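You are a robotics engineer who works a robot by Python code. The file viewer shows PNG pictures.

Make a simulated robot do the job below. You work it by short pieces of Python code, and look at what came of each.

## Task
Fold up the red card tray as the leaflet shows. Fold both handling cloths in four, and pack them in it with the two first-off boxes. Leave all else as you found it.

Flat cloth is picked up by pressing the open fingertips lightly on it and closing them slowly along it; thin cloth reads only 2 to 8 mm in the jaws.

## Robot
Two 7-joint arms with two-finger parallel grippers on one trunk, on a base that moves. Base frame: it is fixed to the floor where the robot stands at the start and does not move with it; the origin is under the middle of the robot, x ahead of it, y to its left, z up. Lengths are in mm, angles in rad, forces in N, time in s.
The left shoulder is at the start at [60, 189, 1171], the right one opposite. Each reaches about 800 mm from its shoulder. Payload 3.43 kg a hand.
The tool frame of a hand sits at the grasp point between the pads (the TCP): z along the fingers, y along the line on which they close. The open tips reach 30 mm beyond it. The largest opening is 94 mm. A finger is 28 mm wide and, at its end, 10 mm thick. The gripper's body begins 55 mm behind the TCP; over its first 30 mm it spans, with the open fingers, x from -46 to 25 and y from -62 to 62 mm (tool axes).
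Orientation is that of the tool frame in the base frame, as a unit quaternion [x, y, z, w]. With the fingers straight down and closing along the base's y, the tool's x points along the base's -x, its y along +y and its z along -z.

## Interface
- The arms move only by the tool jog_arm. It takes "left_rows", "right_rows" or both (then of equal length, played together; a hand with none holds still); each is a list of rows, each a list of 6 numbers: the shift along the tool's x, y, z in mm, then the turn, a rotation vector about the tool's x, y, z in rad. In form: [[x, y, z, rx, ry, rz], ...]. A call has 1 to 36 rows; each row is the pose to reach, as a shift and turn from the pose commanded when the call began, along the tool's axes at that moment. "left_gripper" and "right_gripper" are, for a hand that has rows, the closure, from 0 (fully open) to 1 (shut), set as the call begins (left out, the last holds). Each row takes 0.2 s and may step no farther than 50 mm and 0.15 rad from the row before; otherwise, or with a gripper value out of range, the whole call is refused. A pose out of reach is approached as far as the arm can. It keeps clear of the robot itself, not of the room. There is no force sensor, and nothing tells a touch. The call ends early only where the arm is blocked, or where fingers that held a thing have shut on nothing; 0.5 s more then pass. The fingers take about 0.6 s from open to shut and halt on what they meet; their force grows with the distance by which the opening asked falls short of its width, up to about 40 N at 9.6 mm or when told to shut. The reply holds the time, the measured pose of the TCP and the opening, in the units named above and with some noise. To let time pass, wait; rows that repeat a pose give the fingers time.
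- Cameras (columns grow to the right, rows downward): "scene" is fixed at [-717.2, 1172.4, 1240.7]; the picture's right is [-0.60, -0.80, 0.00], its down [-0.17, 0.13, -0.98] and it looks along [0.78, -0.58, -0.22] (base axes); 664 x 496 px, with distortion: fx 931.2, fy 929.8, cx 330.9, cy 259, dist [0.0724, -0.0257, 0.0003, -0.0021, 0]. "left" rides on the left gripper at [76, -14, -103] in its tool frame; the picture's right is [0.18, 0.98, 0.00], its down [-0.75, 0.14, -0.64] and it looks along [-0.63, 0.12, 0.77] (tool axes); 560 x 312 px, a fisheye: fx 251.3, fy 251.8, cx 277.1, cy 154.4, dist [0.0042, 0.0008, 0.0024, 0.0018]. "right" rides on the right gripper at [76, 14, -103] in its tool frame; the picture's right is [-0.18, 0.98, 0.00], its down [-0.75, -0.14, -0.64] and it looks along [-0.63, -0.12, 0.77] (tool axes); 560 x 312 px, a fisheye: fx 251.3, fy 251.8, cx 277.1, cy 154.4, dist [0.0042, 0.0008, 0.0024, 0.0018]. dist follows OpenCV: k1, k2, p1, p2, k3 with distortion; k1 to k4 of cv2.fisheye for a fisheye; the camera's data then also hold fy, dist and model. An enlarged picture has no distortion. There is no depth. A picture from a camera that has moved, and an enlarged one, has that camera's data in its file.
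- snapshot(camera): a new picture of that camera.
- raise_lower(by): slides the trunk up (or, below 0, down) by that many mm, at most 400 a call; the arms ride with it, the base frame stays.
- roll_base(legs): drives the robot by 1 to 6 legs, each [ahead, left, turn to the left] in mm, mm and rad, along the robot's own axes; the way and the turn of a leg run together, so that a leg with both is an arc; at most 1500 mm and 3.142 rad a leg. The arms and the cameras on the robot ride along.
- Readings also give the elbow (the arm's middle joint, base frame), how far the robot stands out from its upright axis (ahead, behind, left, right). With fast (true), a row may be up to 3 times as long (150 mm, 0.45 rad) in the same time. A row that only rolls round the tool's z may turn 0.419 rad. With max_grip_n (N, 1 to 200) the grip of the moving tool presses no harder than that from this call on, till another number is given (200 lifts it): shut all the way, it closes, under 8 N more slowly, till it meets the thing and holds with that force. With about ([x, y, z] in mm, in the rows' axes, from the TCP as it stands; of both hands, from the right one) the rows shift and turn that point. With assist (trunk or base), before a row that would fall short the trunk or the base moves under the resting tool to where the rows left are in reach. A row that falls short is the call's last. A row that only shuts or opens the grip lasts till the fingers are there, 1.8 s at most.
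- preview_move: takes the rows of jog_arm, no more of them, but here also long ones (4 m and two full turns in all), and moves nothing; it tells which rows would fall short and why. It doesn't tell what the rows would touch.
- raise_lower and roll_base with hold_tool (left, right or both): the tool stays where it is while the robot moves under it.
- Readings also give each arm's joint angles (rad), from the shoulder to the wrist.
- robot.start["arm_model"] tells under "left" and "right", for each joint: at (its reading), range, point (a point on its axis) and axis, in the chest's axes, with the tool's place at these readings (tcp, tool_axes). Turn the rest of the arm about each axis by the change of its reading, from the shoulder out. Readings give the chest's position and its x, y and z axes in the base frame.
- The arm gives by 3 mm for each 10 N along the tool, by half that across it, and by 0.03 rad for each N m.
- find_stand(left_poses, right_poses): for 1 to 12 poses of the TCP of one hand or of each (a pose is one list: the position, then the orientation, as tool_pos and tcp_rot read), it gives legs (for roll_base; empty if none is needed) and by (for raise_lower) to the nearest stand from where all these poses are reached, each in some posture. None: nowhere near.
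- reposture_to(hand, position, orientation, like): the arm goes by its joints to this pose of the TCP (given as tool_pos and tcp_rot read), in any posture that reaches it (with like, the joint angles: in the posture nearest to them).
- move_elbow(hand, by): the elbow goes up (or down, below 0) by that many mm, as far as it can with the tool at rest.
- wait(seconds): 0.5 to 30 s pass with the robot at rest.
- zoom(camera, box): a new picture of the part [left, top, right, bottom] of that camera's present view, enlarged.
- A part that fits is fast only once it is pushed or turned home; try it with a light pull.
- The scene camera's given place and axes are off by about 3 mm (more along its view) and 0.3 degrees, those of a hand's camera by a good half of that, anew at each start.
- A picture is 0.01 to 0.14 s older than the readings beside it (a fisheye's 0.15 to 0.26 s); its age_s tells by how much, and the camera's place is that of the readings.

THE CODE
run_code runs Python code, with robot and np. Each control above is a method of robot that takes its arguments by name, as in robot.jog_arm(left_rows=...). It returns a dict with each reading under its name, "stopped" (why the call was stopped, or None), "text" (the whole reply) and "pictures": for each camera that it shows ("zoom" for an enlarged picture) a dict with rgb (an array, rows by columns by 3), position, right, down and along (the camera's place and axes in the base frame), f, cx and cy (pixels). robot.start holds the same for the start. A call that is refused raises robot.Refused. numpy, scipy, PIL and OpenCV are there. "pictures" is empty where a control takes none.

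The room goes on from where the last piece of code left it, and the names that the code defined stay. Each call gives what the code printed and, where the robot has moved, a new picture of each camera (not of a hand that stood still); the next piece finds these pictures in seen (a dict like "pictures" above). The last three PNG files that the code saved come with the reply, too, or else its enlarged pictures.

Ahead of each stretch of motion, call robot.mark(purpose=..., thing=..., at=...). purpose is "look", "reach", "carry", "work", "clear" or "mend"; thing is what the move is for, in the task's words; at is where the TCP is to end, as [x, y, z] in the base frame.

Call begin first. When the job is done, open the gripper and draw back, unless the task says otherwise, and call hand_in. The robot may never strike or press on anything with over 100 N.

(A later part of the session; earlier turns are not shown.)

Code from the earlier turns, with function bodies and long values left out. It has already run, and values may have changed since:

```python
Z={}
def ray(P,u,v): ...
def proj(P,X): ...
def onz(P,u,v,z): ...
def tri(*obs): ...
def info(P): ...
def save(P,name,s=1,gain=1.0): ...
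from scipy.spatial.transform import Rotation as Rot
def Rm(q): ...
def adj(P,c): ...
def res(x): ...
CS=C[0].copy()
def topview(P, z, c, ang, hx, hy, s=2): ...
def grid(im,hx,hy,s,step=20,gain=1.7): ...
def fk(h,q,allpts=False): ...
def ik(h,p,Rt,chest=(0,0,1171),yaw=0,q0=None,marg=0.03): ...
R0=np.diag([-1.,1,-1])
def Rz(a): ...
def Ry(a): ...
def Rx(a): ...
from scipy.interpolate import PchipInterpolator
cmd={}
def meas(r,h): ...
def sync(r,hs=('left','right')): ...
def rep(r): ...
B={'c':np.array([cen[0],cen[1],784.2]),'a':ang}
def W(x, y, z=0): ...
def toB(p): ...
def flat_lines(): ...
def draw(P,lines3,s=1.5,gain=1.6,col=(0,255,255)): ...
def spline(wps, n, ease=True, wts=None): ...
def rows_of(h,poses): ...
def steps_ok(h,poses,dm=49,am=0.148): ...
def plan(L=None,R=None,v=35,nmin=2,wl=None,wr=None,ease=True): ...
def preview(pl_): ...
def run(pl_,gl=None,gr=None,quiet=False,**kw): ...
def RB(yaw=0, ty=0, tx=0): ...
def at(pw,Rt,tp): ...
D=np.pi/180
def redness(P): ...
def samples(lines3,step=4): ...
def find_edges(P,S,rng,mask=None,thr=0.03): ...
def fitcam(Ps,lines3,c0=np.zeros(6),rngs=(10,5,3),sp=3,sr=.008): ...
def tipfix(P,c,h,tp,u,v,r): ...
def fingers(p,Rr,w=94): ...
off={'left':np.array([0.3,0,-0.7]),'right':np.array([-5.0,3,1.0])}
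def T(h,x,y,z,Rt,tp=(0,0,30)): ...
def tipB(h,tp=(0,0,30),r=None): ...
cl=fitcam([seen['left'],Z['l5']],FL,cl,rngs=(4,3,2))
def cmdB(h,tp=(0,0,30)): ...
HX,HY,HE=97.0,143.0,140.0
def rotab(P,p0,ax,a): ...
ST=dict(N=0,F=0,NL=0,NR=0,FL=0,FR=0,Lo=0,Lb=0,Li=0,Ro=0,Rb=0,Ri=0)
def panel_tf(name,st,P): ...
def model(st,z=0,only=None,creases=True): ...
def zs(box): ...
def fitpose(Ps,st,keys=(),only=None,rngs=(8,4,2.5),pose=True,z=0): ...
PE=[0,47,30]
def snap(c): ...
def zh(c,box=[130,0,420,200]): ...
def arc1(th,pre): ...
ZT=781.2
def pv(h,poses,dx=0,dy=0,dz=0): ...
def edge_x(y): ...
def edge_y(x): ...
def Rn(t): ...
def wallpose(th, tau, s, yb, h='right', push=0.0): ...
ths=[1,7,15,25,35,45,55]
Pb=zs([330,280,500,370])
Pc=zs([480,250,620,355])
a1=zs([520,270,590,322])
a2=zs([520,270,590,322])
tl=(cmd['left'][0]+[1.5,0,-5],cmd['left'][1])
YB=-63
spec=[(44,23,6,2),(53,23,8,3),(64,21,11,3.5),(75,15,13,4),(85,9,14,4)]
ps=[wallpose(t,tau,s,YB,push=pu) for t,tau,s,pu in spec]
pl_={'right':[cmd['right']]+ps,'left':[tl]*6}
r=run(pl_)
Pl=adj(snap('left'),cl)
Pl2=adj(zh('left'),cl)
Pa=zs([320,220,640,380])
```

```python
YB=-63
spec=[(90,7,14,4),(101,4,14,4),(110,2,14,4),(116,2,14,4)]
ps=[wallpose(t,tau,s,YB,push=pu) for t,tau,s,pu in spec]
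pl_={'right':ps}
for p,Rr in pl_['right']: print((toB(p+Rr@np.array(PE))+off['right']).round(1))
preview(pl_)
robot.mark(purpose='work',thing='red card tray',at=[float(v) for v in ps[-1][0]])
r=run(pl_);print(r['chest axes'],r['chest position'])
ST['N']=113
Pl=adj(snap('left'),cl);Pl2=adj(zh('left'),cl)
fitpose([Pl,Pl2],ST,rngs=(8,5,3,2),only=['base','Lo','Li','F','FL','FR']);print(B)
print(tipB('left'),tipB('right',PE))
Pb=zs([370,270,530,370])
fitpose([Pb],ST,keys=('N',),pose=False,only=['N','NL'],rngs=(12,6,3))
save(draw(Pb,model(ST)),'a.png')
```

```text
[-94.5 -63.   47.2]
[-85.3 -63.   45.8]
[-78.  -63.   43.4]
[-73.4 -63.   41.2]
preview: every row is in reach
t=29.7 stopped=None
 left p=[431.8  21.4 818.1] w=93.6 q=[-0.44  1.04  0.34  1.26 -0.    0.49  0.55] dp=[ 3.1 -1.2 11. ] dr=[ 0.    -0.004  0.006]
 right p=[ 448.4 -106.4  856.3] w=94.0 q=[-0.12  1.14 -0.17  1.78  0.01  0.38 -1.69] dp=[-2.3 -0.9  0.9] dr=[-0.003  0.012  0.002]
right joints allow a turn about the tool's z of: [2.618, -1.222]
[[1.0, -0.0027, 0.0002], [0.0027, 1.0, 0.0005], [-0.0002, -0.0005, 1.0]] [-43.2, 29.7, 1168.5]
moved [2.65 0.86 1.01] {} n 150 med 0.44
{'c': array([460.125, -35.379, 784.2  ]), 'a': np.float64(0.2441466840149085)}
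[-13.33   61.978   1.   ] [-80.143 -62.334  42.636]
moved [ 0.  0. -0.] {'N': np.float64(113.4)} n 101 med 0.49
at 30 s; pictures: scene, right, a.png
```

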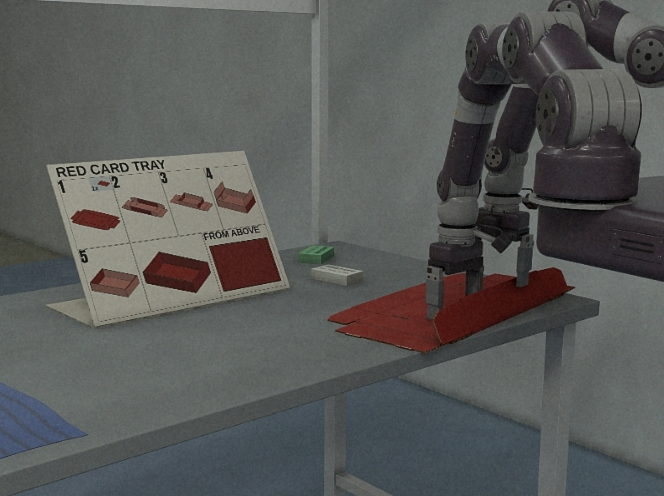

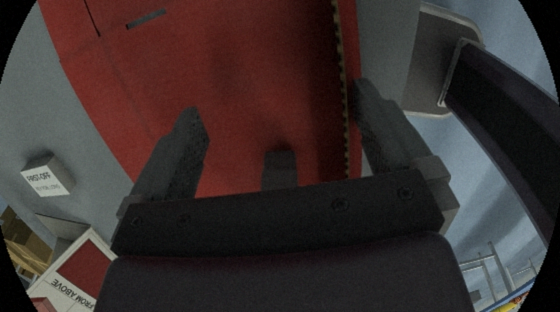

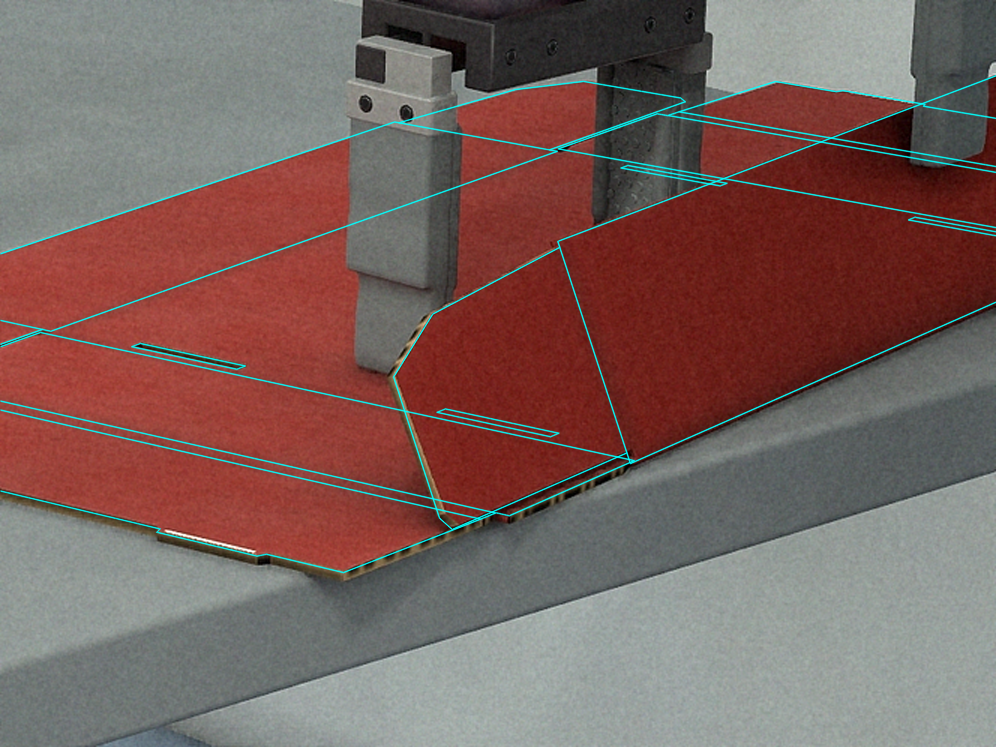

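```python
Rv=RB(np.pi/2)
g=T('right',-97,-50,16,Rv)
pl_=plan(R=[T('right',-66,-58,38,Rv),g],v=20)
preview(pl_)
robot.mark(purpose='reach',thing='red card tray',at=[float(v) for v in g[0]])
r=run(pl_)
Pl=adj(snap('left'),cl);Pl2=adj(zh('left'),cl)
fitpose([Pl,Pl2],ST,rngs=(8,5,3,2),only=['base','Lo','Li','F','FL','FR']);print(B)
Pb=zs([370,270,530,370])
L=[]
for a in(70,80,90): ST['N']=a;L+=model(ST,z=-3,only=['NL'])
save(draw(Pb,L),'a.png')
```

```text
preview: every row is in reach
t=31.1 stopped=None
 left p=[431.8  21.4 818.1] w=93.6 q=[-0.44  1.04  0.34  1.26 -0.    0.49  0.55] dp=[ 3.1 -1.2 11. ] dr=[ 0.    -0.004  0.006]
 right p=[ 383.1 -109.4  830. ] w=94.0 q=[-0.14  1.09 -0.07  1.96 -0.01  0.17 -1.67] dp=[-0.9 -0.4  1.4] dr=[-0.001  0.006 -0.   ]
right joints allow a turn about the tool's z of: [3.491, -1.396]
moved [-0.51 -0.28 -0.14] {} n 202 med 0.5
{'c': array([459.613, -35.662, 784.2  ]), 'a': np.float64(0.2416377875721741)}
at 31 s; pictures: scene, right, a.png
```

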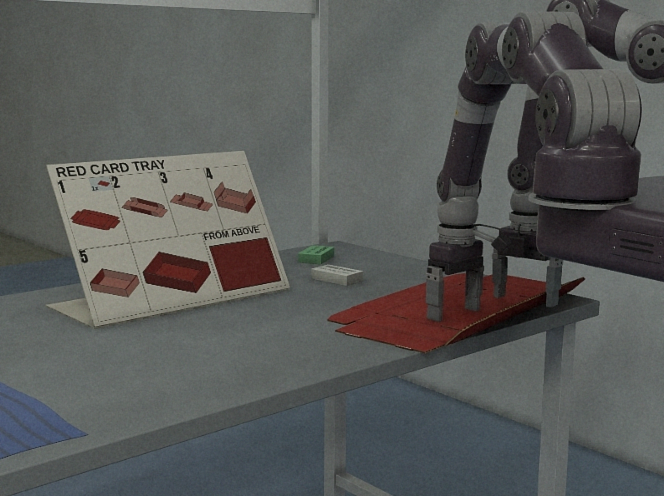

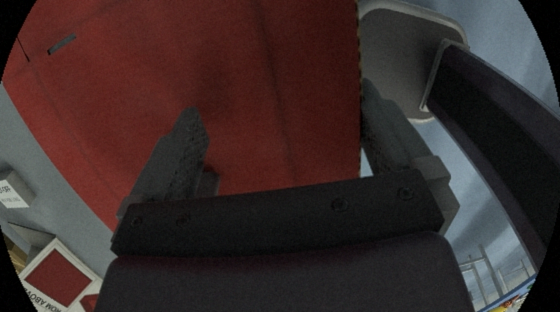

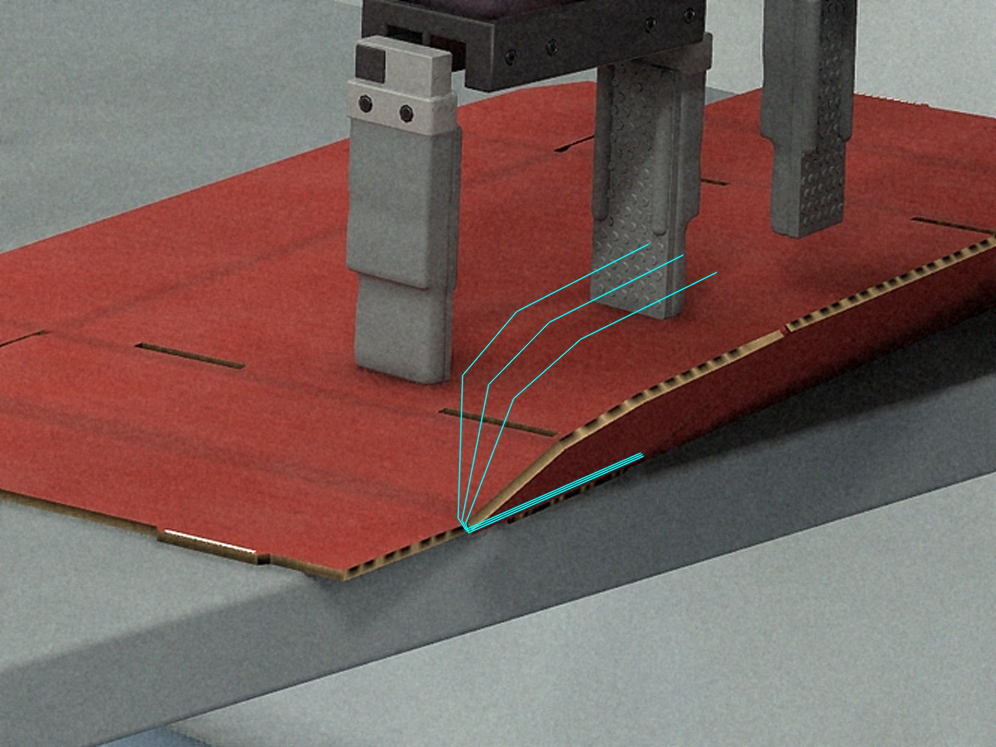

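```python
ST['N']=44
fitpose([Pb],ST,keys=('N',),pose=False,only=['N','NL'],rngs=(12,6,3))
print(tipB('right',PE))
save(zs([530,270,590,315]),'a.png',1.3,2.2);save(zh('right',[300,40,420,190]),'b.png',1.3,2)
```

```text
moved [0. 0. 0.] {'N': np.float64(43.1)} n 67 med 0.55
[-144.403  -50.368   17.664]
at 31 s; pictures: a.png, b.png
```

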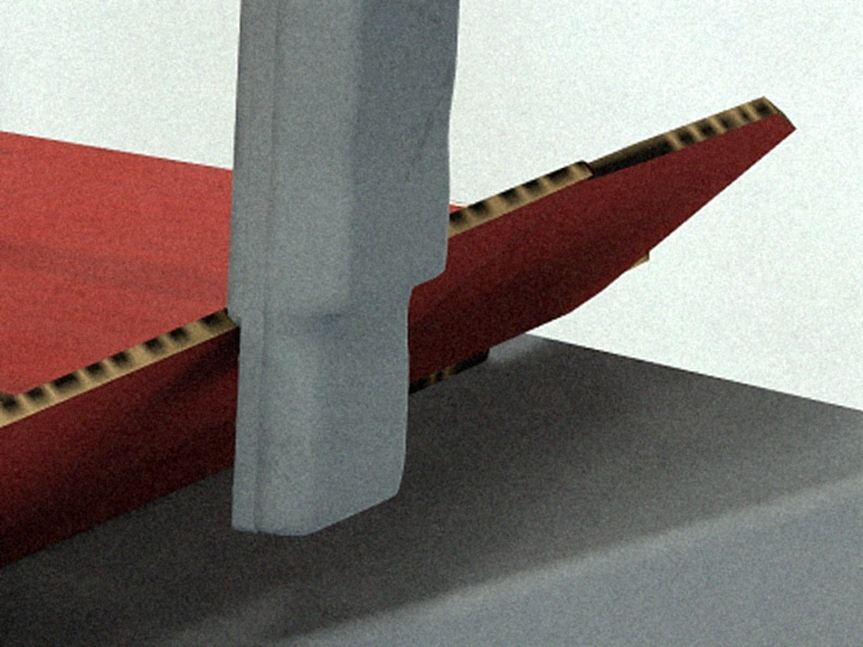

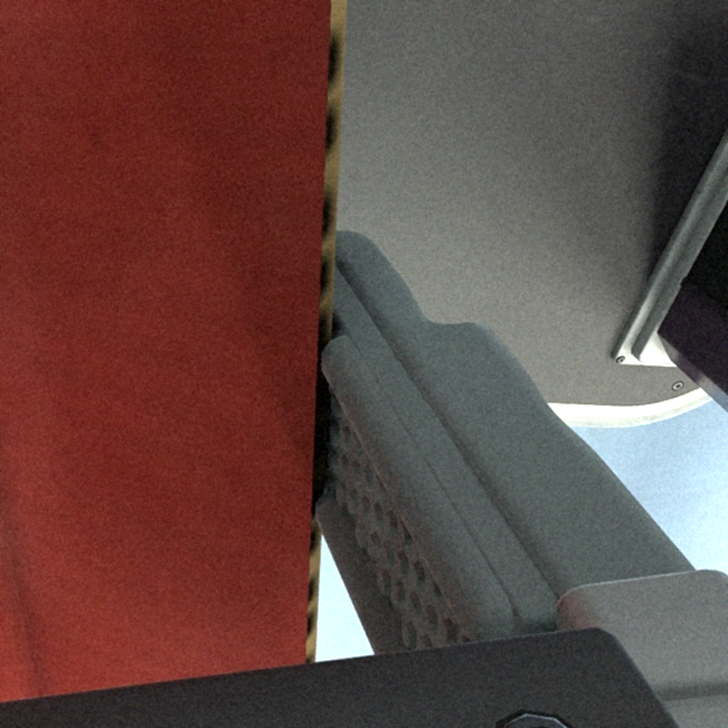

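```python
YB=-68
def padpose(x,z,tau=0,yb=None): return T('right',x,YB if yb is None else yb,z,Rn(tau),PE)
ps=[padpose(-136,26,0,-55),padpose(-122,38,0,-62)]+[wallpose(t,tau,s,YB,push=pu) for t,tau,s,pu in[(90,0,14,0),(108,0,14,2),(126,0,14,2),(143,0,14,2),(158,0,14,1.5),(168,0,14,1),(173,0,14,1)]]
for p,Rr in ps: print((toB(p+Rr@np.array(PE))+off['right']).round(1))
preview({'right':ps})
robot.mark(purpose='work',thing='red card tray',at=[float(v) for v in ps[-1][0]])
r=run({'right':ps});print(r['chest axes'])
Pl=adj(snap('left'),cl);Pl2=adj(zh('left'),cl)
fitpose([Pl,Pl2],ST,rngs=(8,5,3,2),only=['base','Lo','Li','F','FL','FR']);print(B)
print(tipB('left'),tipB('right',PE))
ST['N']=172
Pb=zs([370,270,530,370]);save(draw(Pb,model(ST,z=-3,only=['N','NL'])),'a.png')
```

```text
[-136.  -55.   26.]
[-122.  -62.   38.]
[-98.5 -68.   47.2]
[-81.5 -68.   44.7]
[-68.  -68.   37.6]
[-57.8 -68.   27.4]
[-51.8 -68.   16.7]
[-49.5 -68.    9.1]
[-48.7 -68.    4.9]
preview: every row is in reach
t=33.4 stopped=None
 left p=[431.5  21.4 818.2] w=93.6 q=[-0.44  1.05  0.34  1.25 -0.01  0.49  0.55] dp=[ 2.8 -1.2 11.1] dr=[-0.002 -0.01   0.004]
 right p=[ 474.9 -105.6  830.9] w=94.0 q=[-0.12  1.3  -0.18  1.5  -0.02  0.59 -1.67] dp=[-5.2 -1.9 13.4] dr=[-0.02   0.059 -0.005]
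right joints allow a turn about the tool's z of: [4.712, -1.222]
[[1.0, -0.0028, 0.0028], [0.0028, 1.0, 0.0002], [-0.0028, -0.0002, 1.0]]
moved [-0.27 -0.24  0.1 ] {} n 105 med 0.45
{'c': array([459.343, -35.901, 784.2  ]), 'a': np.float64(0.24338370678212795)}
[-12.619  62.264   1.101] [-55.764 -68.236  21.267]
at 34 s; pictures: scene, right, a.png
```

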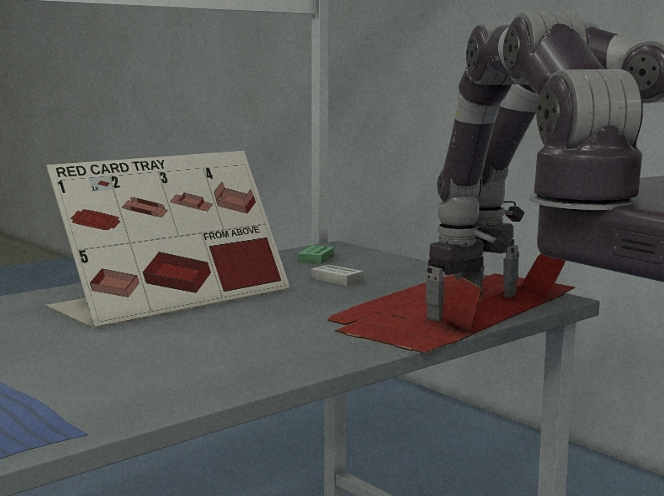

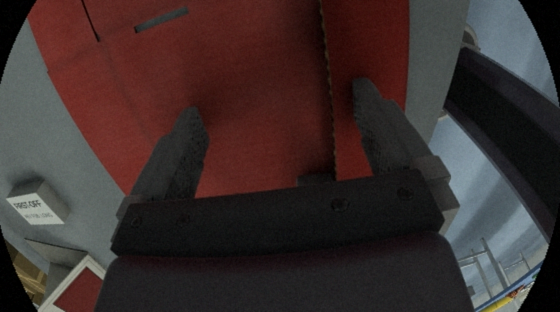

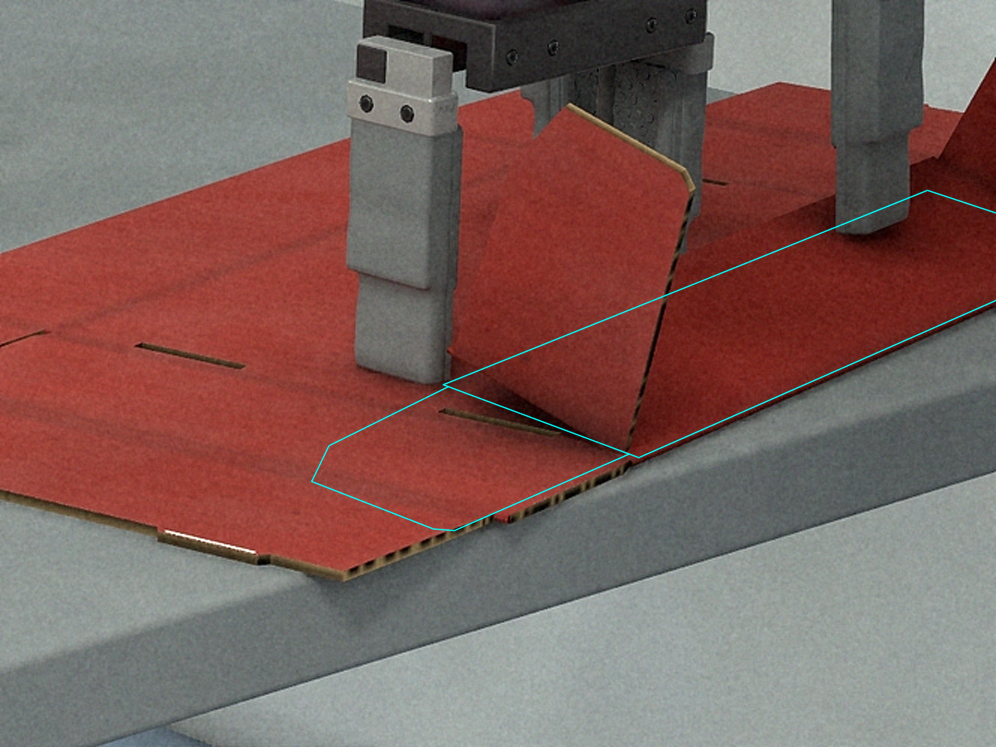

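```python
ps=[wallpose(t,tau,s,YB,push=pu) for t,tau,s,pu in[(150,0,14,0),(130,0,14,0),(110,0,14,0),(90,0,14,0)]]+[padpose(-118,42,0,-62),padpose(-134,32,0,-56),padpose(-146,22,0,-52)]
robot.mark(purpose='mend',thing='red card tray',at=[float(v) for v in ps[-1][0]])
r=run({'right':ps});print(r['chest axes'])
Pl=adj(snap('left'),cl);Pl2=adj(zh('left'),cl)
fitpose([Pl,Pl2],ST,rngs=(8,5,3,2),only=['base','Lo','Li','F','FL','FR']);print(B)
print(tipB('left'),tipB('right',PE))
Pb=zs([370,270,530,370])
L=[]
for a in(45,60,75,90): ST['N']=a;L+=model(ST,z=-3,only=['NL'])
save(draw(Pb,L),'a.png');save(zs([490,250,610,340]),'b.png',1.3,1.8)
```

```text
t=36.3 stopped=None
 left p=[431.7  21.4 818.1] w=93.6 q=[-0.44  1.04  0.34  1.26 -0.    0.49  0.55] dp=[ 3.  -1.2 11. ] dr=[ 0.    -0.002  0.004]
 right p=[ 382.4 -111.7  834.8] w=94.0 q=[-0.13  1.04 -0.01  1.95  0.01  0.16 -1.69] dp=[0.7 0.2 0.2] dr=[ 0.002 -0.001 -0.002]
right joints allow a turn about the tool's z of: [3.491, -1.396]
[[1.0, -0.0028, -0.0002], [0.0028, 1.0, 0.0004], [0.0002, -0.0004, 1.0]]
moved [ 0.51  0.5  -0.07] {} n 209 med 0.5
{'c': array([459.851, -35.4  , 784.2  ]), 'a': np.float64(0.24222855117166753)}
[-13.334  61.941   1.   ] [-145.744  -52.4     22.126]
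at 36 s; pictures: scene, right, a.png, b.png
```

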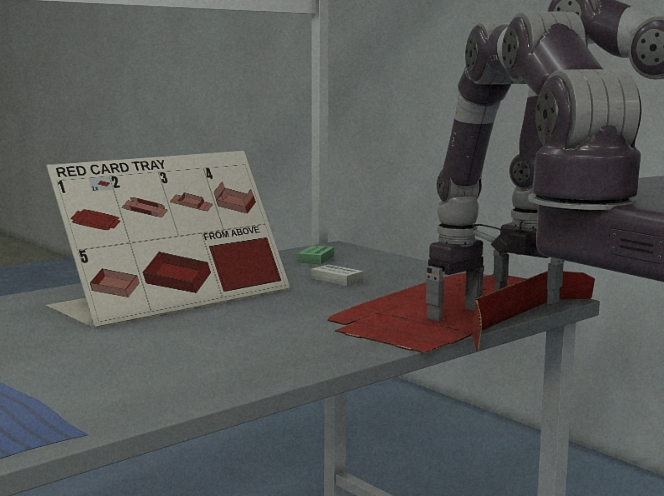

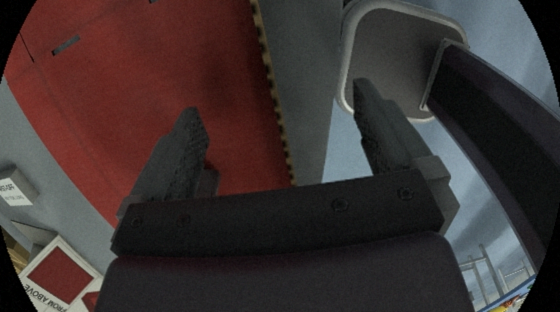

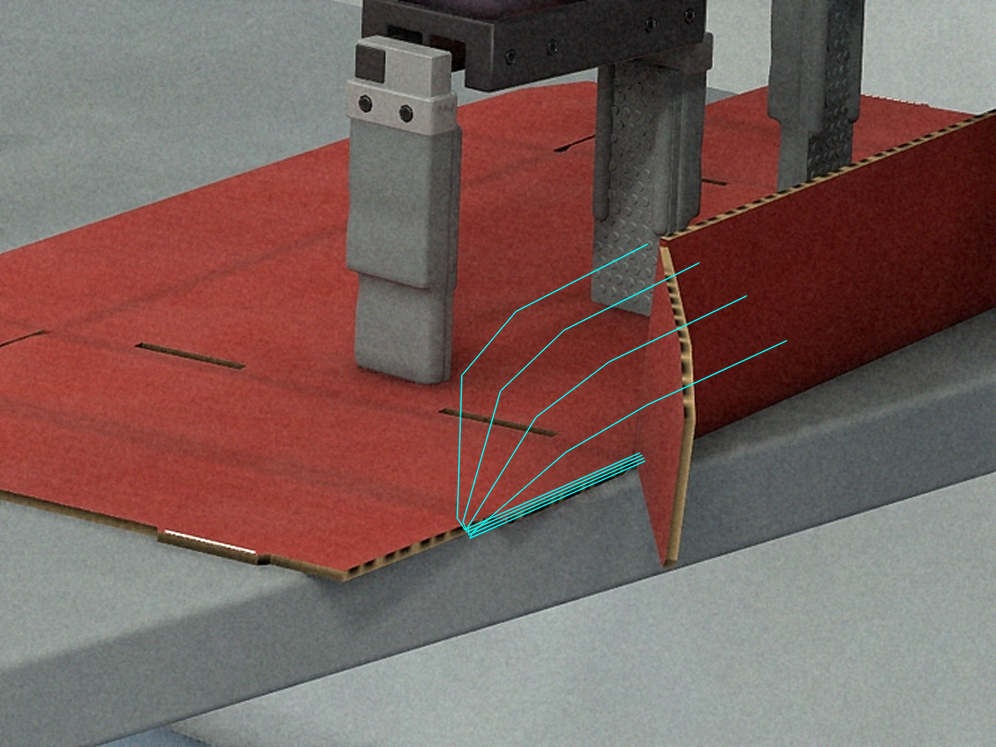

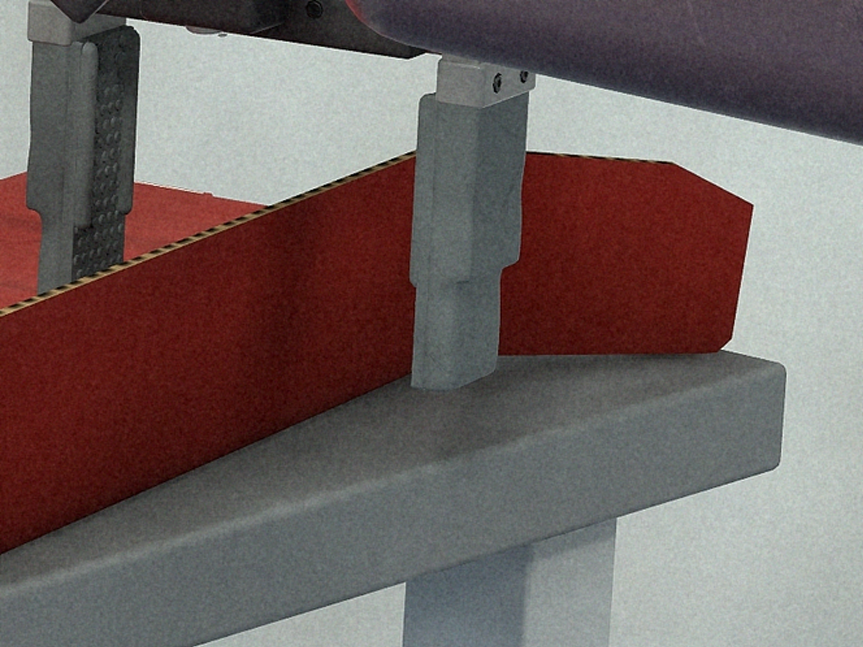

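```python
ST.update(N=86,NL=-42,NR=-35)
Pb=zs([440,280,540,355]);Pc=zs([520,250,610,317])
Pr=adj(snap('right'),np.array([-4.9,2.5,1.3,0,0,-.002]))
fitpose([Pb,Pc],ST,keys=('N','NL','NR'),pose=False,only=['N','NL','NR'],rngs=(14,6,3),z=-3)
save(draw(Pb,model(ST,z=-3,only=['N','NL','NR'])),'a.png');save(draw(Pc,model(ST,z=-3,only=['N','NL','NR'])),'b.png')
print([toB(p).round(1) for l in model(ST,z=-1.5,only=['NR','NL']) for p in l[4:5]])
save(zs([555,280,605,317]),'c.png',1.3,2.2)
```

```text
moved [-0. -0. -0.] {'N': np.float64(85.0), 'NL': np.float64(-41.4), 'NR': np.float64(-36.0)} n 125 med 0.03
[array([-154.9,  205.7,   -3.5]), array([-148.5, -210.8,   -3. ])]
at 36 s; pictures: a.png, b.png, c.png
```

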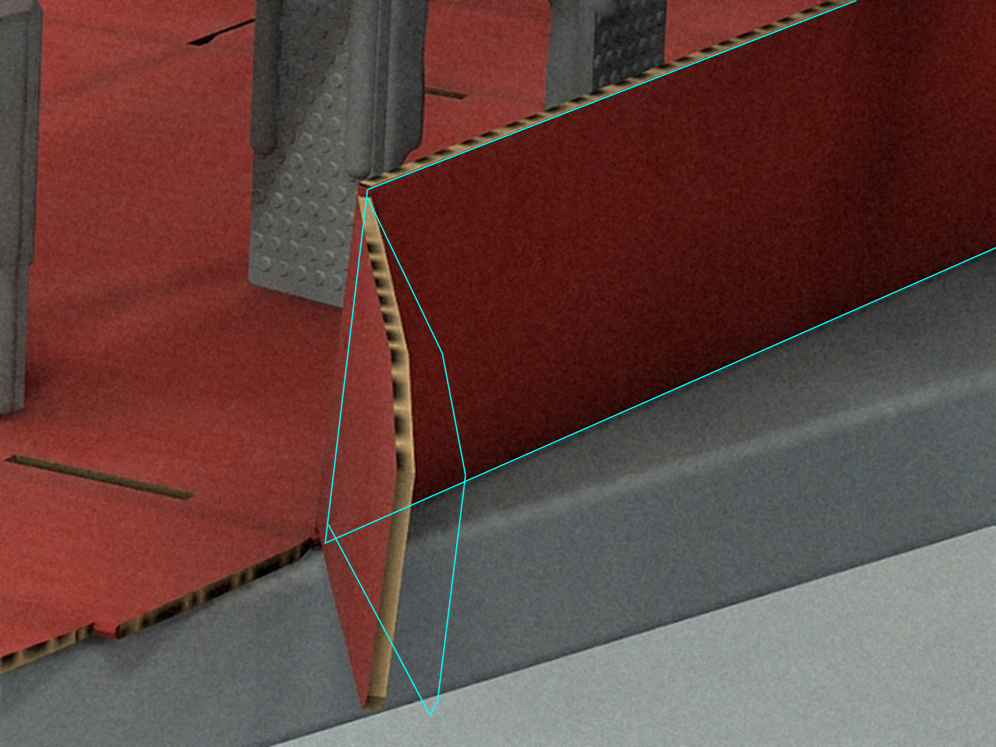

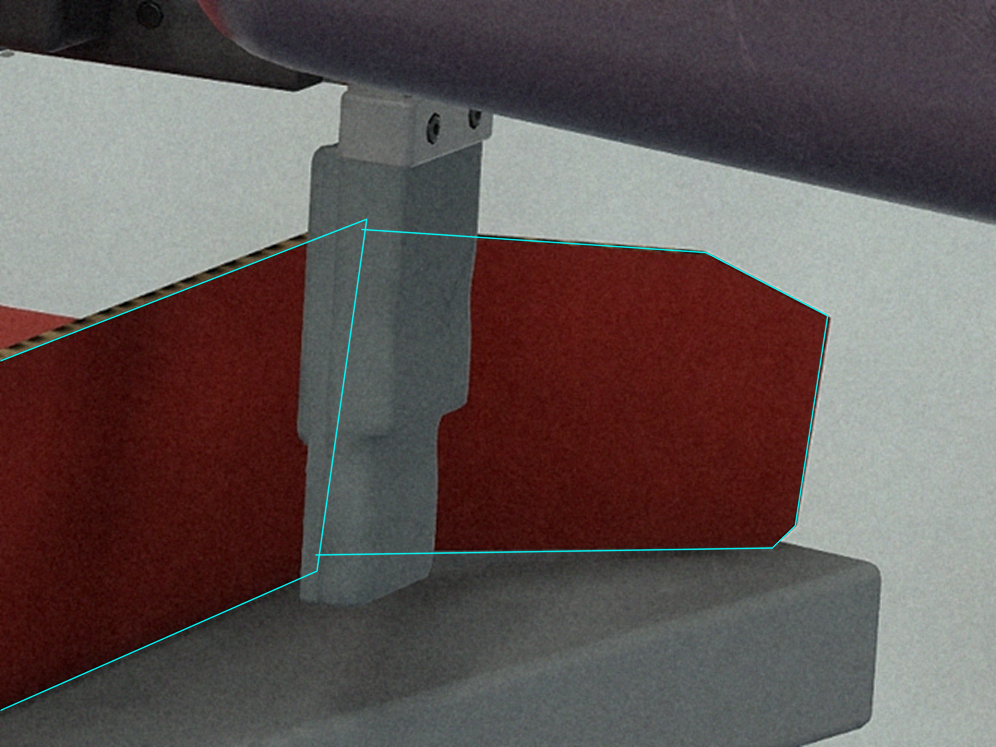

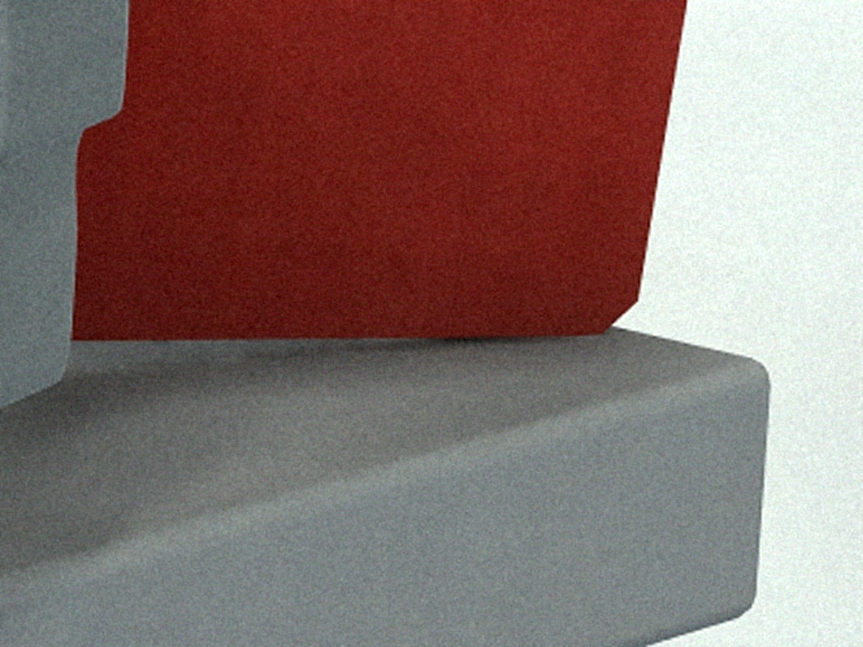

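```python
ST.update(N=85,NL=-36,NR=-36)
p0,Rl0=cmd['left']
Rl1=Rz(0.05)@R0
pl_=plan(L=[(p0+[0,8,85],Rl0),(np.array([400,215,930.]),Rl1)],R=[T('right',-100,-45,16,RB(np.pi/2,-3*D))],v=45,wl=[90,190])
preview(pl_)
for p,_ in pl_['left']: print(toB(p).round())
```

```text
preview: every row is in reach
[-16.  64.  46.]
[-16.  66.  77.]
[-15.  70. 104.]
[-13.  81. 118.]
[-11. 107. 129.]
[ -7. 144. 138.]
[ -4. 187. 143.]
[ -0. 228. 145.]
[  2. 257. 146.]
at 36 s; pictures: scene
```

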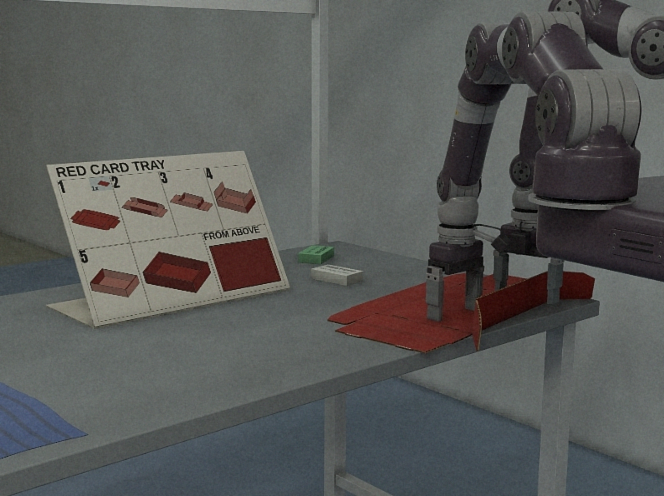

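```python
robot.mark(purpose='clear',thing='red card tray',at=[400,215,930])
r=run(pl_)
Pb=zs([440,280,540,355]);Pc=zs([520,250,610,317]);Pa=zs([320,220,640,380])
save(draw(Pb,model(ST,z=-3,only=['N','NL','NR'])),'a.png');save(draw(Pc,model(ST,z=-3,only=['N','NL','NR'])),'b.png')
print(tipB('right'))
```

```text
t=39.2 stopped=None
 left p=[400.4 215.5 929.8] w=94.0 q=[-0.01  0.54  0.45  1.71 -0.    0.45  0.07] dp=[ 0.4  0.5 -0.2] dr=[0.002 0.002 0.002]
 right p=[ 378.5 -104.7  828.6] w=94.0 q=[-0.15  1.03  0.02  1.99  0.04  0.04 -1.71] dp=[0.6 0.4 0. ] dr=[-0.003 -0.002 -0.001]
left joints allow a turn about the tool's z of: [2.967, -2.967] right joints allow a turn about the tool's z of: [4.887, -1.396]
[-99.289 -44.875  16.043]
at 39 s; pictures: scene, right, left, a.png, b.png
```

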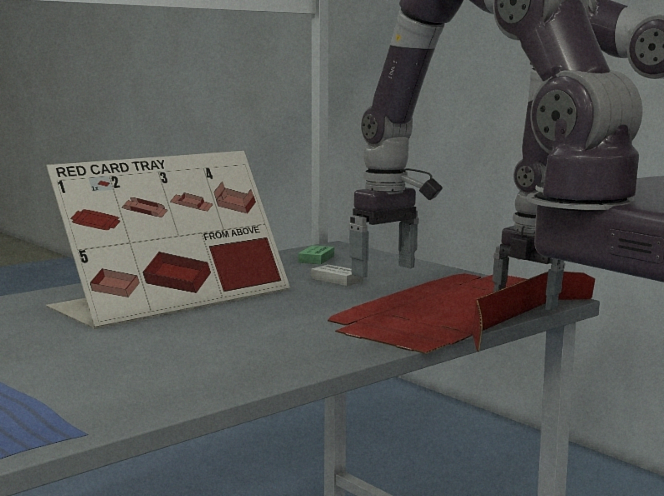

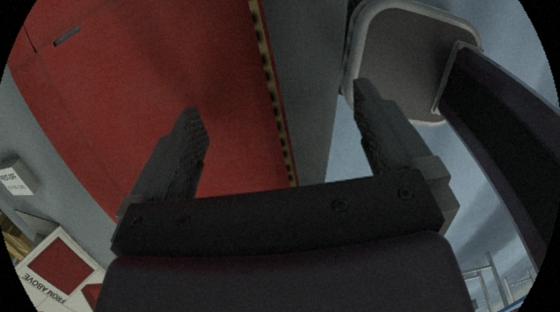

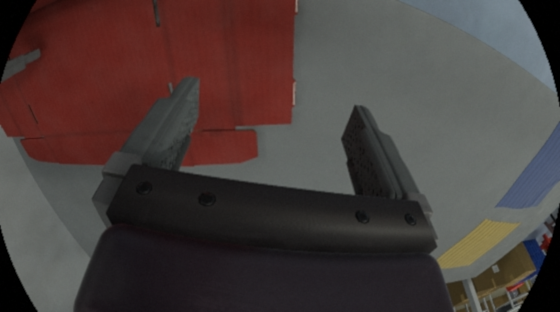

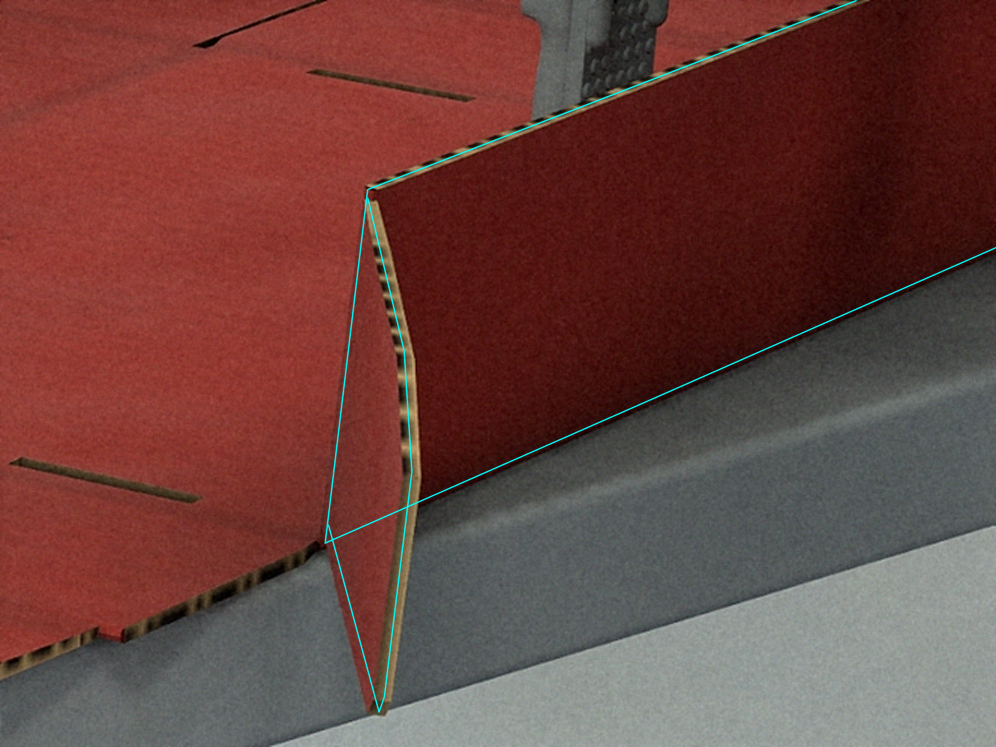

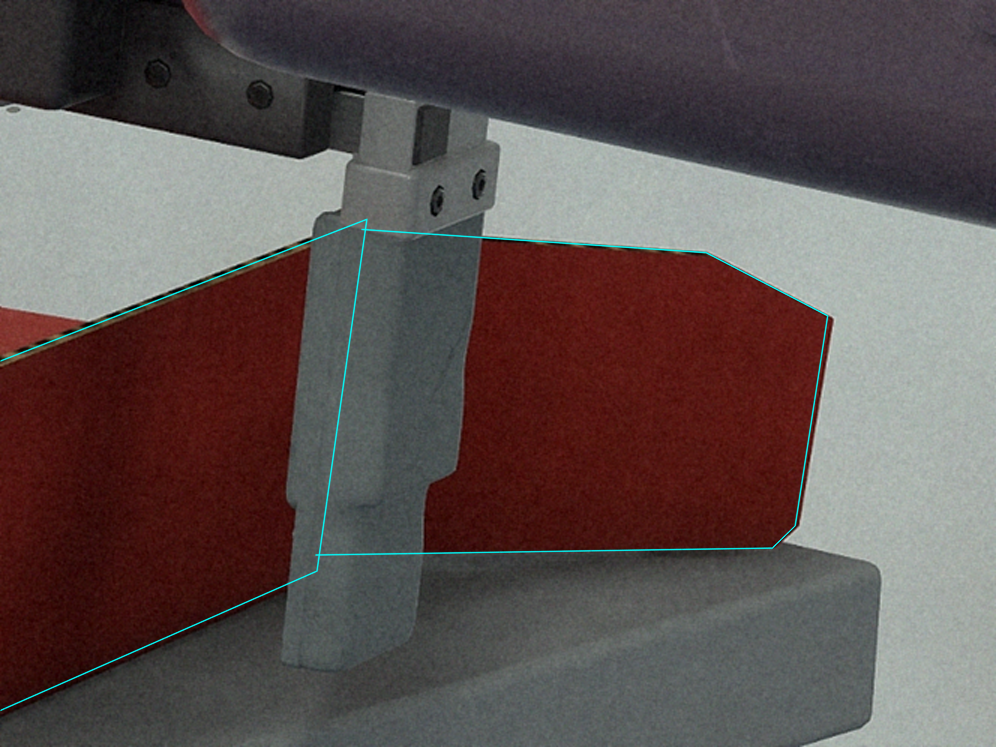

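```python
g0=cmd['right']
robot.mark(purpose='reach',thing='red card tray',at=[float(v) for v in g0[0]])
r=run({'right':[g0]},gr=1.0,max_grip_n=20)
Pb=zs([440,280,540,355])
save(draw(Pb,model(ST,z=-3,only=['N','NL','NR'])),'a.png')
# grip pose in the blank's frame
GB=(Rz(-B['a'])@(g0[0]-B['c']),Rz(-B['a'])@g0[1])
def carry(c,a,dz,tilt=0):
    Rt=Rz(a)@Ry(-tilt*D);H=np.array([-HX,0,0])
    return (np.array([c[0],c[1],784.2+dz])+Rz(a)@H+Rt@(GB[0]-H),Rt@GB[1])
c0=B['c'][:2].copy();a0=B['a']
ps=[carry(c0,a0,8,2),carry(c0+[-3,-2],a0-.03,20,6),carry(c0+[-8,-5],a0-.10,28,9)]
robot.mark(purpose='carry',thing='red card tray',at=[float(v) for v in ps[-1][0]])
r=run({'right':ps})
save(zs([310,220,640,380]),'b.png',1.5,1.6)
```

```text
t=43.6 stopped=None
 left p=[400.3 215.6 929.7] w=94.0 q=[-0.01  0.54  0.45  1.71 -0.    0.45  0.07] dp=[ 0.3  0.6 -0.3] dr=[0.002 0.    0.002]
 right p=[ 378.2 -104.8  828.5] w=6.4 q=[-0.15  1.03  0.02  1.99  0.05  0.05 -1.72] dp=[ 0.3  0.3 -0.1] dr=[-0.002  0.002 -0.001]
right joints allow a turn about the tool's z of: [4.887, -1.396]
t=46.1 stopped=None
 left p=[400.4 215.5 929.7] w=94.0 q=[-0.01  0.54  0.45  1.71 -0.    0.45  0.07] dp=[ 0.4  0.5 -0.3] dr=[0.002 0.002 0.002]
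 right p=[ 357.1 -102.   855.4] w=6.4 q=[-0.17  0.86  0.14  2.16  0.03 -0.23 -1.57] dp=[ 0.6  0.5 -0.7] dr=[-0.001  0.005 -0.001]
right joints allow a turn about the tool's z of: [4.538, -1.396]
at 46 s; pictures: scene, right, a.png, b.png
```

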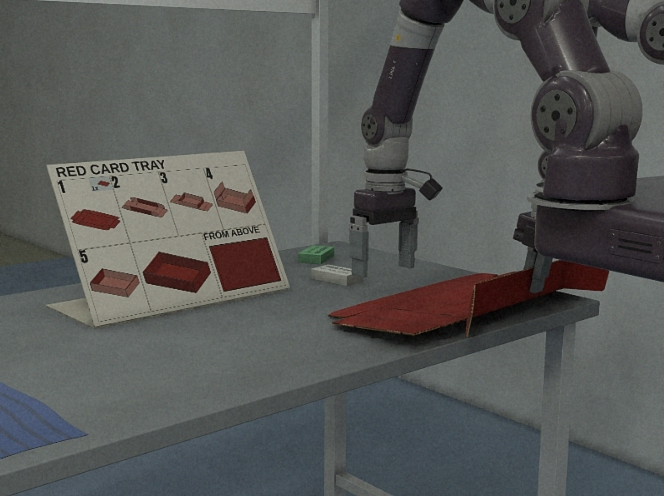

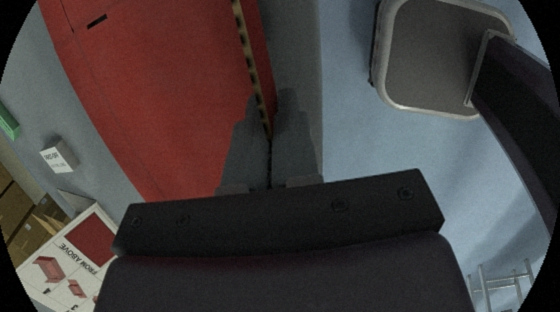

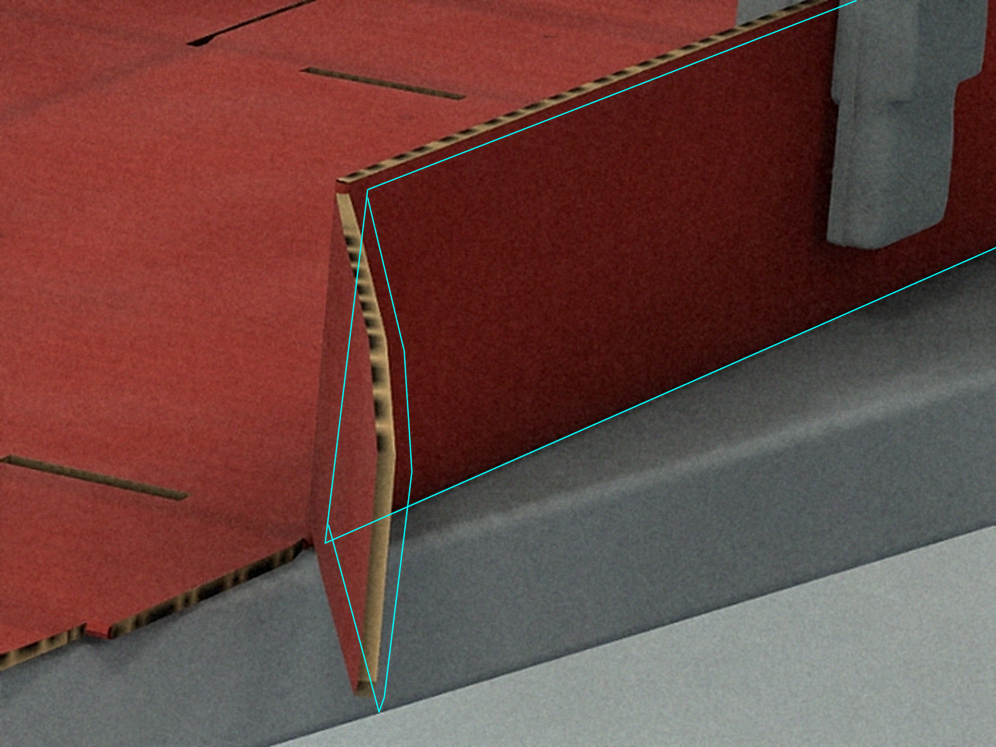

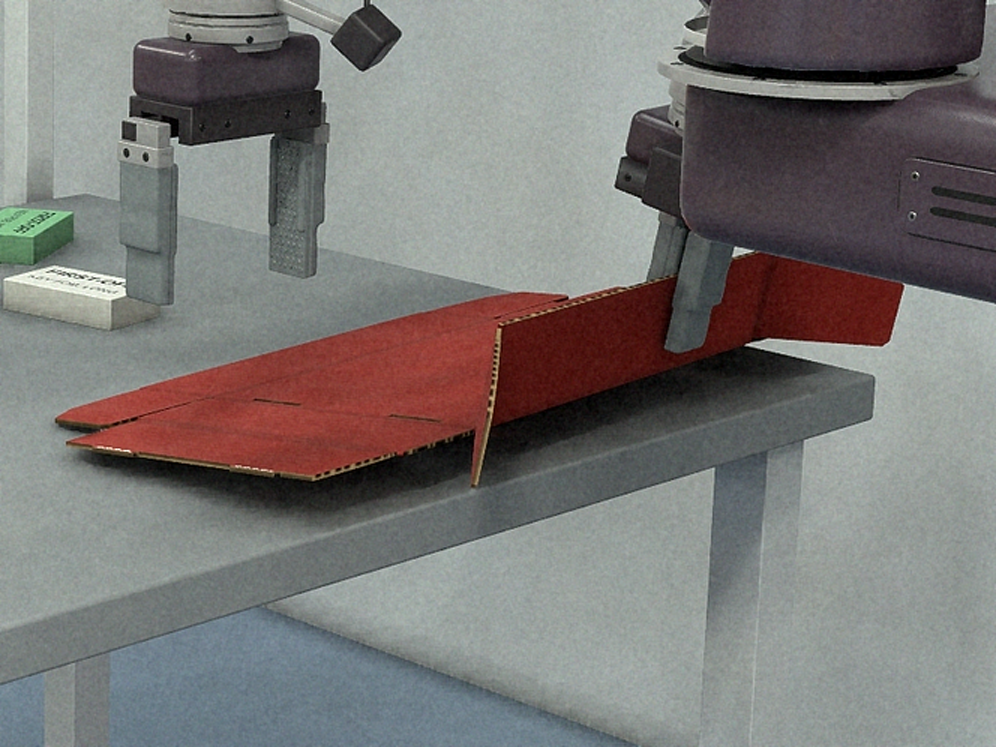

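```python
n=27
t=np.arange(1,n+1)/n; te=0.75*t+0.25*(3*t**2-2*t**3)
aS=a0-.10;aE=0.04-np.pi
cx=PchipInterpolator([0,.25,.6,1],[c0[0]-8,428,428,447])(te);cy=PchipInterpolator([0,.3,1],[c0[1]-5,-60,-60])(te)
dzs=PchipInterpolator([0,.75,.93,1],[28,24,14,6])(te);tl_=PchipInterpolator([0,.6,1],[9,7,1])(te)
ps=[carry((cx[i],cy[i]),aS+(aE-aS)*te[i],dzs[i],tl_[i]) for i in range(n)]+[carry((447,-60),aE,-0.3,0)]
print(steps_ok('right',ps),ps[-1][0])
# clearance of the blank's outline from the white box's near corner and the leaflet
out=np.array([(sx*a,sy*b) for sx in(1,-1) for sy in(1,-1) for a,b in[(92,276),(142,231),(154,206),(160,140)]]+[(-155,206),(-150,-212)])
for name,q in(('box',(725,38)),('box2',(725,5)),('leaflet',(770,135))):
    print(name,min(np.linalg.norm((Rz(aS+(aE-aS)*te[i])[:2,:2]@out.T).T+[cx[i],cy[i]]-np.array(q),axis=1).min() for i in range(n)).round())
preview({'right':ps})
Pd=Z['d']
for u,v in[(190,332),(403,374),(500,345),(110,234),(249,243),(328,197)]: print(onz(adj(Pd,CS),u,v,ZT).round(1))
```

```text
True [541.274  -8.189 828.259]
box 23.0
box2 13.0
leaflet 103.0
preview: right hand would fall short: row 16, 17, 18, 19, 20, 21, 22, 23, 24, 25, 26, 27, 28 (row 16: joint 3, 5 at its end (1 is at the shoulder); short by 16.0 mm and 0.14 rad; another posture of the arm reaches the last pose; with assist the robot looks for a place from which the rows are in reach)
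[813.5  59.7 781.2]
[722.9  37.  781.2]
[735.5 -15.2 781.2]
[956.4  -7.  781.2]
[913.6 -39.9 781.2]
[ 960.1 -112.2  781.2]
at 46 s; pictures: scene
```

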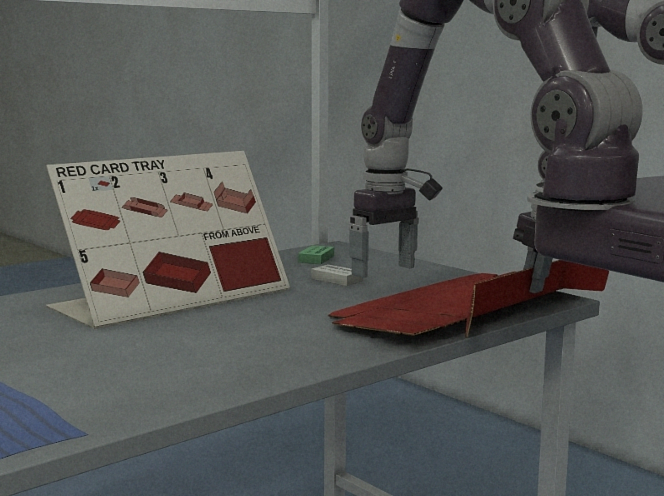

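```python
n=28
t=np.arange(1,n+1)/n; te=0.75*t+0.25*(3*t**2-2*t**3)
cx=PchipInterpolator([0,.3,.6,1],[c0[0]-8,415,415,447])(te);cy=PchipInterpolator([0,.3,1],[c0[1]-5,-60,-60])(te)
dzs=PchipInterpolator([0,.2,.75,.93,1],[28,25,24,14,6])(te);tl_=PchipInterpolator([0,.14,.85,1],[9,-3,-3,-1])(te)
ps=[carry((cx[i],cy[i]),aS+(aE-aS)*te[i],dzs[i],tl_[i]) for i in range(n)]+[carry((447,-60),aE,-0.3,0)]
print(steps_ok('right',ps),ps[-1][0])
for name,q in(('box',(723,37)),('box2',(735,-15)),('leaflet',(770,135))):
    print(name,min(np.linalg.norm((Rz(aS+(aE-aS)*te[i])[:2,:2]@out.T).T+[cx[i],cy[i]]-np.array(q),axis=1).min() for i in range(n)).round())
preview({'right':ps})
```

```text
True [541.274  -8.189 828.259]
box 33.0
box2 32.0
leaflet 114.0
preview: right hand would fall short: row 4, 5, 6, 7, 27, 28, 29 (row 4: the arm can't take that pose from this posture; short by 7.0 mm and 0.07 rad; another posture of the arm reaches the last pose; with assist the robot looks for a place from which the rows are in reach)
at 46 s; pictures: scene
```

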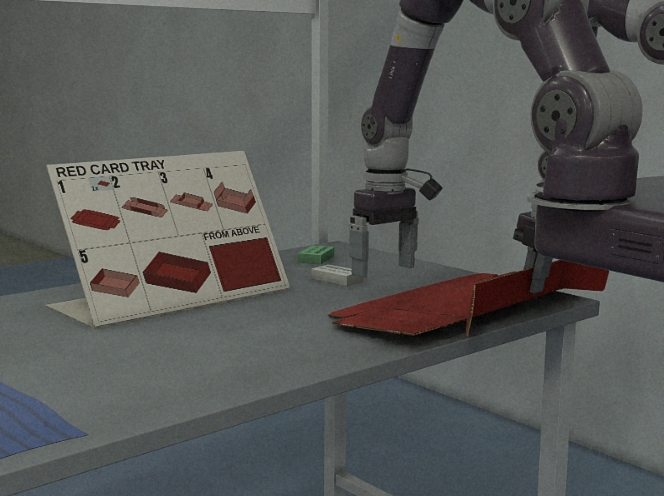

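```python
n=27
t=np.arange(1,n+1)/n; te=0.8*t+0.2*(3*t**2-2*t**3)
aS2=aS-0.04
cx=PchipInterpolator([0,.12,.33,.6,1],[c0[0]-4,450,420,418,444])(te);cy=PchipInterpolator([0,.3,1],[c0[1]-5,-60,-64])(te)
dzs=PchipInterpolator([0,.2,.75,.93,1],[25,25,24,14,6])(te);tl_=PchipInterpolator([0,.6,.85,1],[-3,-3,-6,-8])(te)
ps=[carry(c0+[-6,-5],aS-.01,27,3),carry(c0+[-4,-5],aS2,25,-3)]+[carry((cx[i],cy[i]),aS2+(aE-aS2)*te[i],dzs[i],tl_[i]) for i in range(n)]+[carry((444,-64),aE,-0.3,-8)]
print(steps_ok('right',ps),ps[-1][0])
for name,q in(('box',(723,37)),('box2',(735,-15)),('leaflet',(770,135))):
    print(name,min(np.linalg.norm((Rz(aS2+(aE-aS2)*te[i])[:2,:2]@out.T).T+[cx[i],cy[i]]-np.array(q),axis=1).min() for i in range(n)).round())
preview({'right':ps})
```

```text
True [532.112 -12.435 827.726]
box 28.0
box2 33.0
leaflet 102.0
preview: right hand would fall short: row 28, 29, 30 (row 28: joint 3, 7 at its end (1 is at the shoulder); short by 5.0 mm and 1.571 rad; another posture of the arm reaches the last pose; with assist the robot looks for a place from which the rows are in reach)
at 46 s; pictures: scene
```

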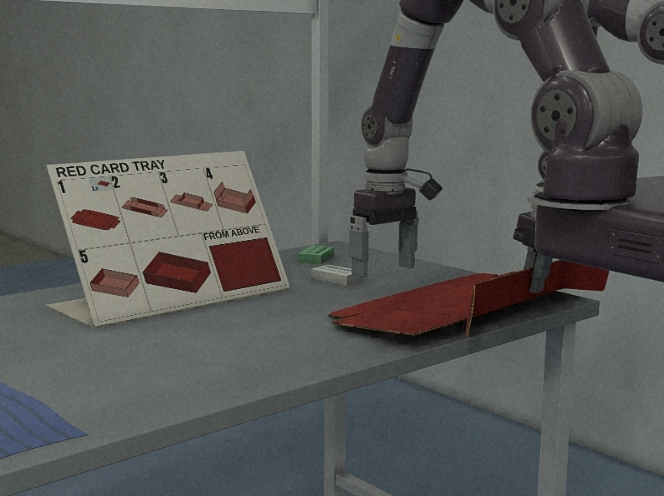

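```python
def rows_of(h,poses):
    p0,R0_=cmd[h];out=[];prev=np.zeros(3)
    for p,Rr in poses:
        rv=Rot.from_matrix(R0_.T@Rr).as_rotvec();m=np.linalg.norm(rv)
        if m>1.5:
            alt=rv*(1-2*np.pi/m)
            if np.linalg.norm(alt-prev)<np.linalg.norm(rv-prev): rv=alt
        prev=rv;out.append([float(v) for v in np.r_[R0_.T@(p-p0),rv]])
    return out
rr=np.array(rows_of('right',ps));print(np.linalg.norm(np.diff(rr[:,3:],axis=0),axis=1).round(3))
pr_=preview({'right':ps})
```

```text
[0.109 0.098 0.103 0.107 0.111 0.115 0.118 0.121 0.124 0.126 0.128 0.129 0.13  0.131 0.131 0.131 0.13  0.129 0.128 0.126 0.125 0.122 0.119 0.116
 0.113 0.109 0.104 0.1   0.   ]
preview: every row is in reach
at 46 s; pictures: scene
```

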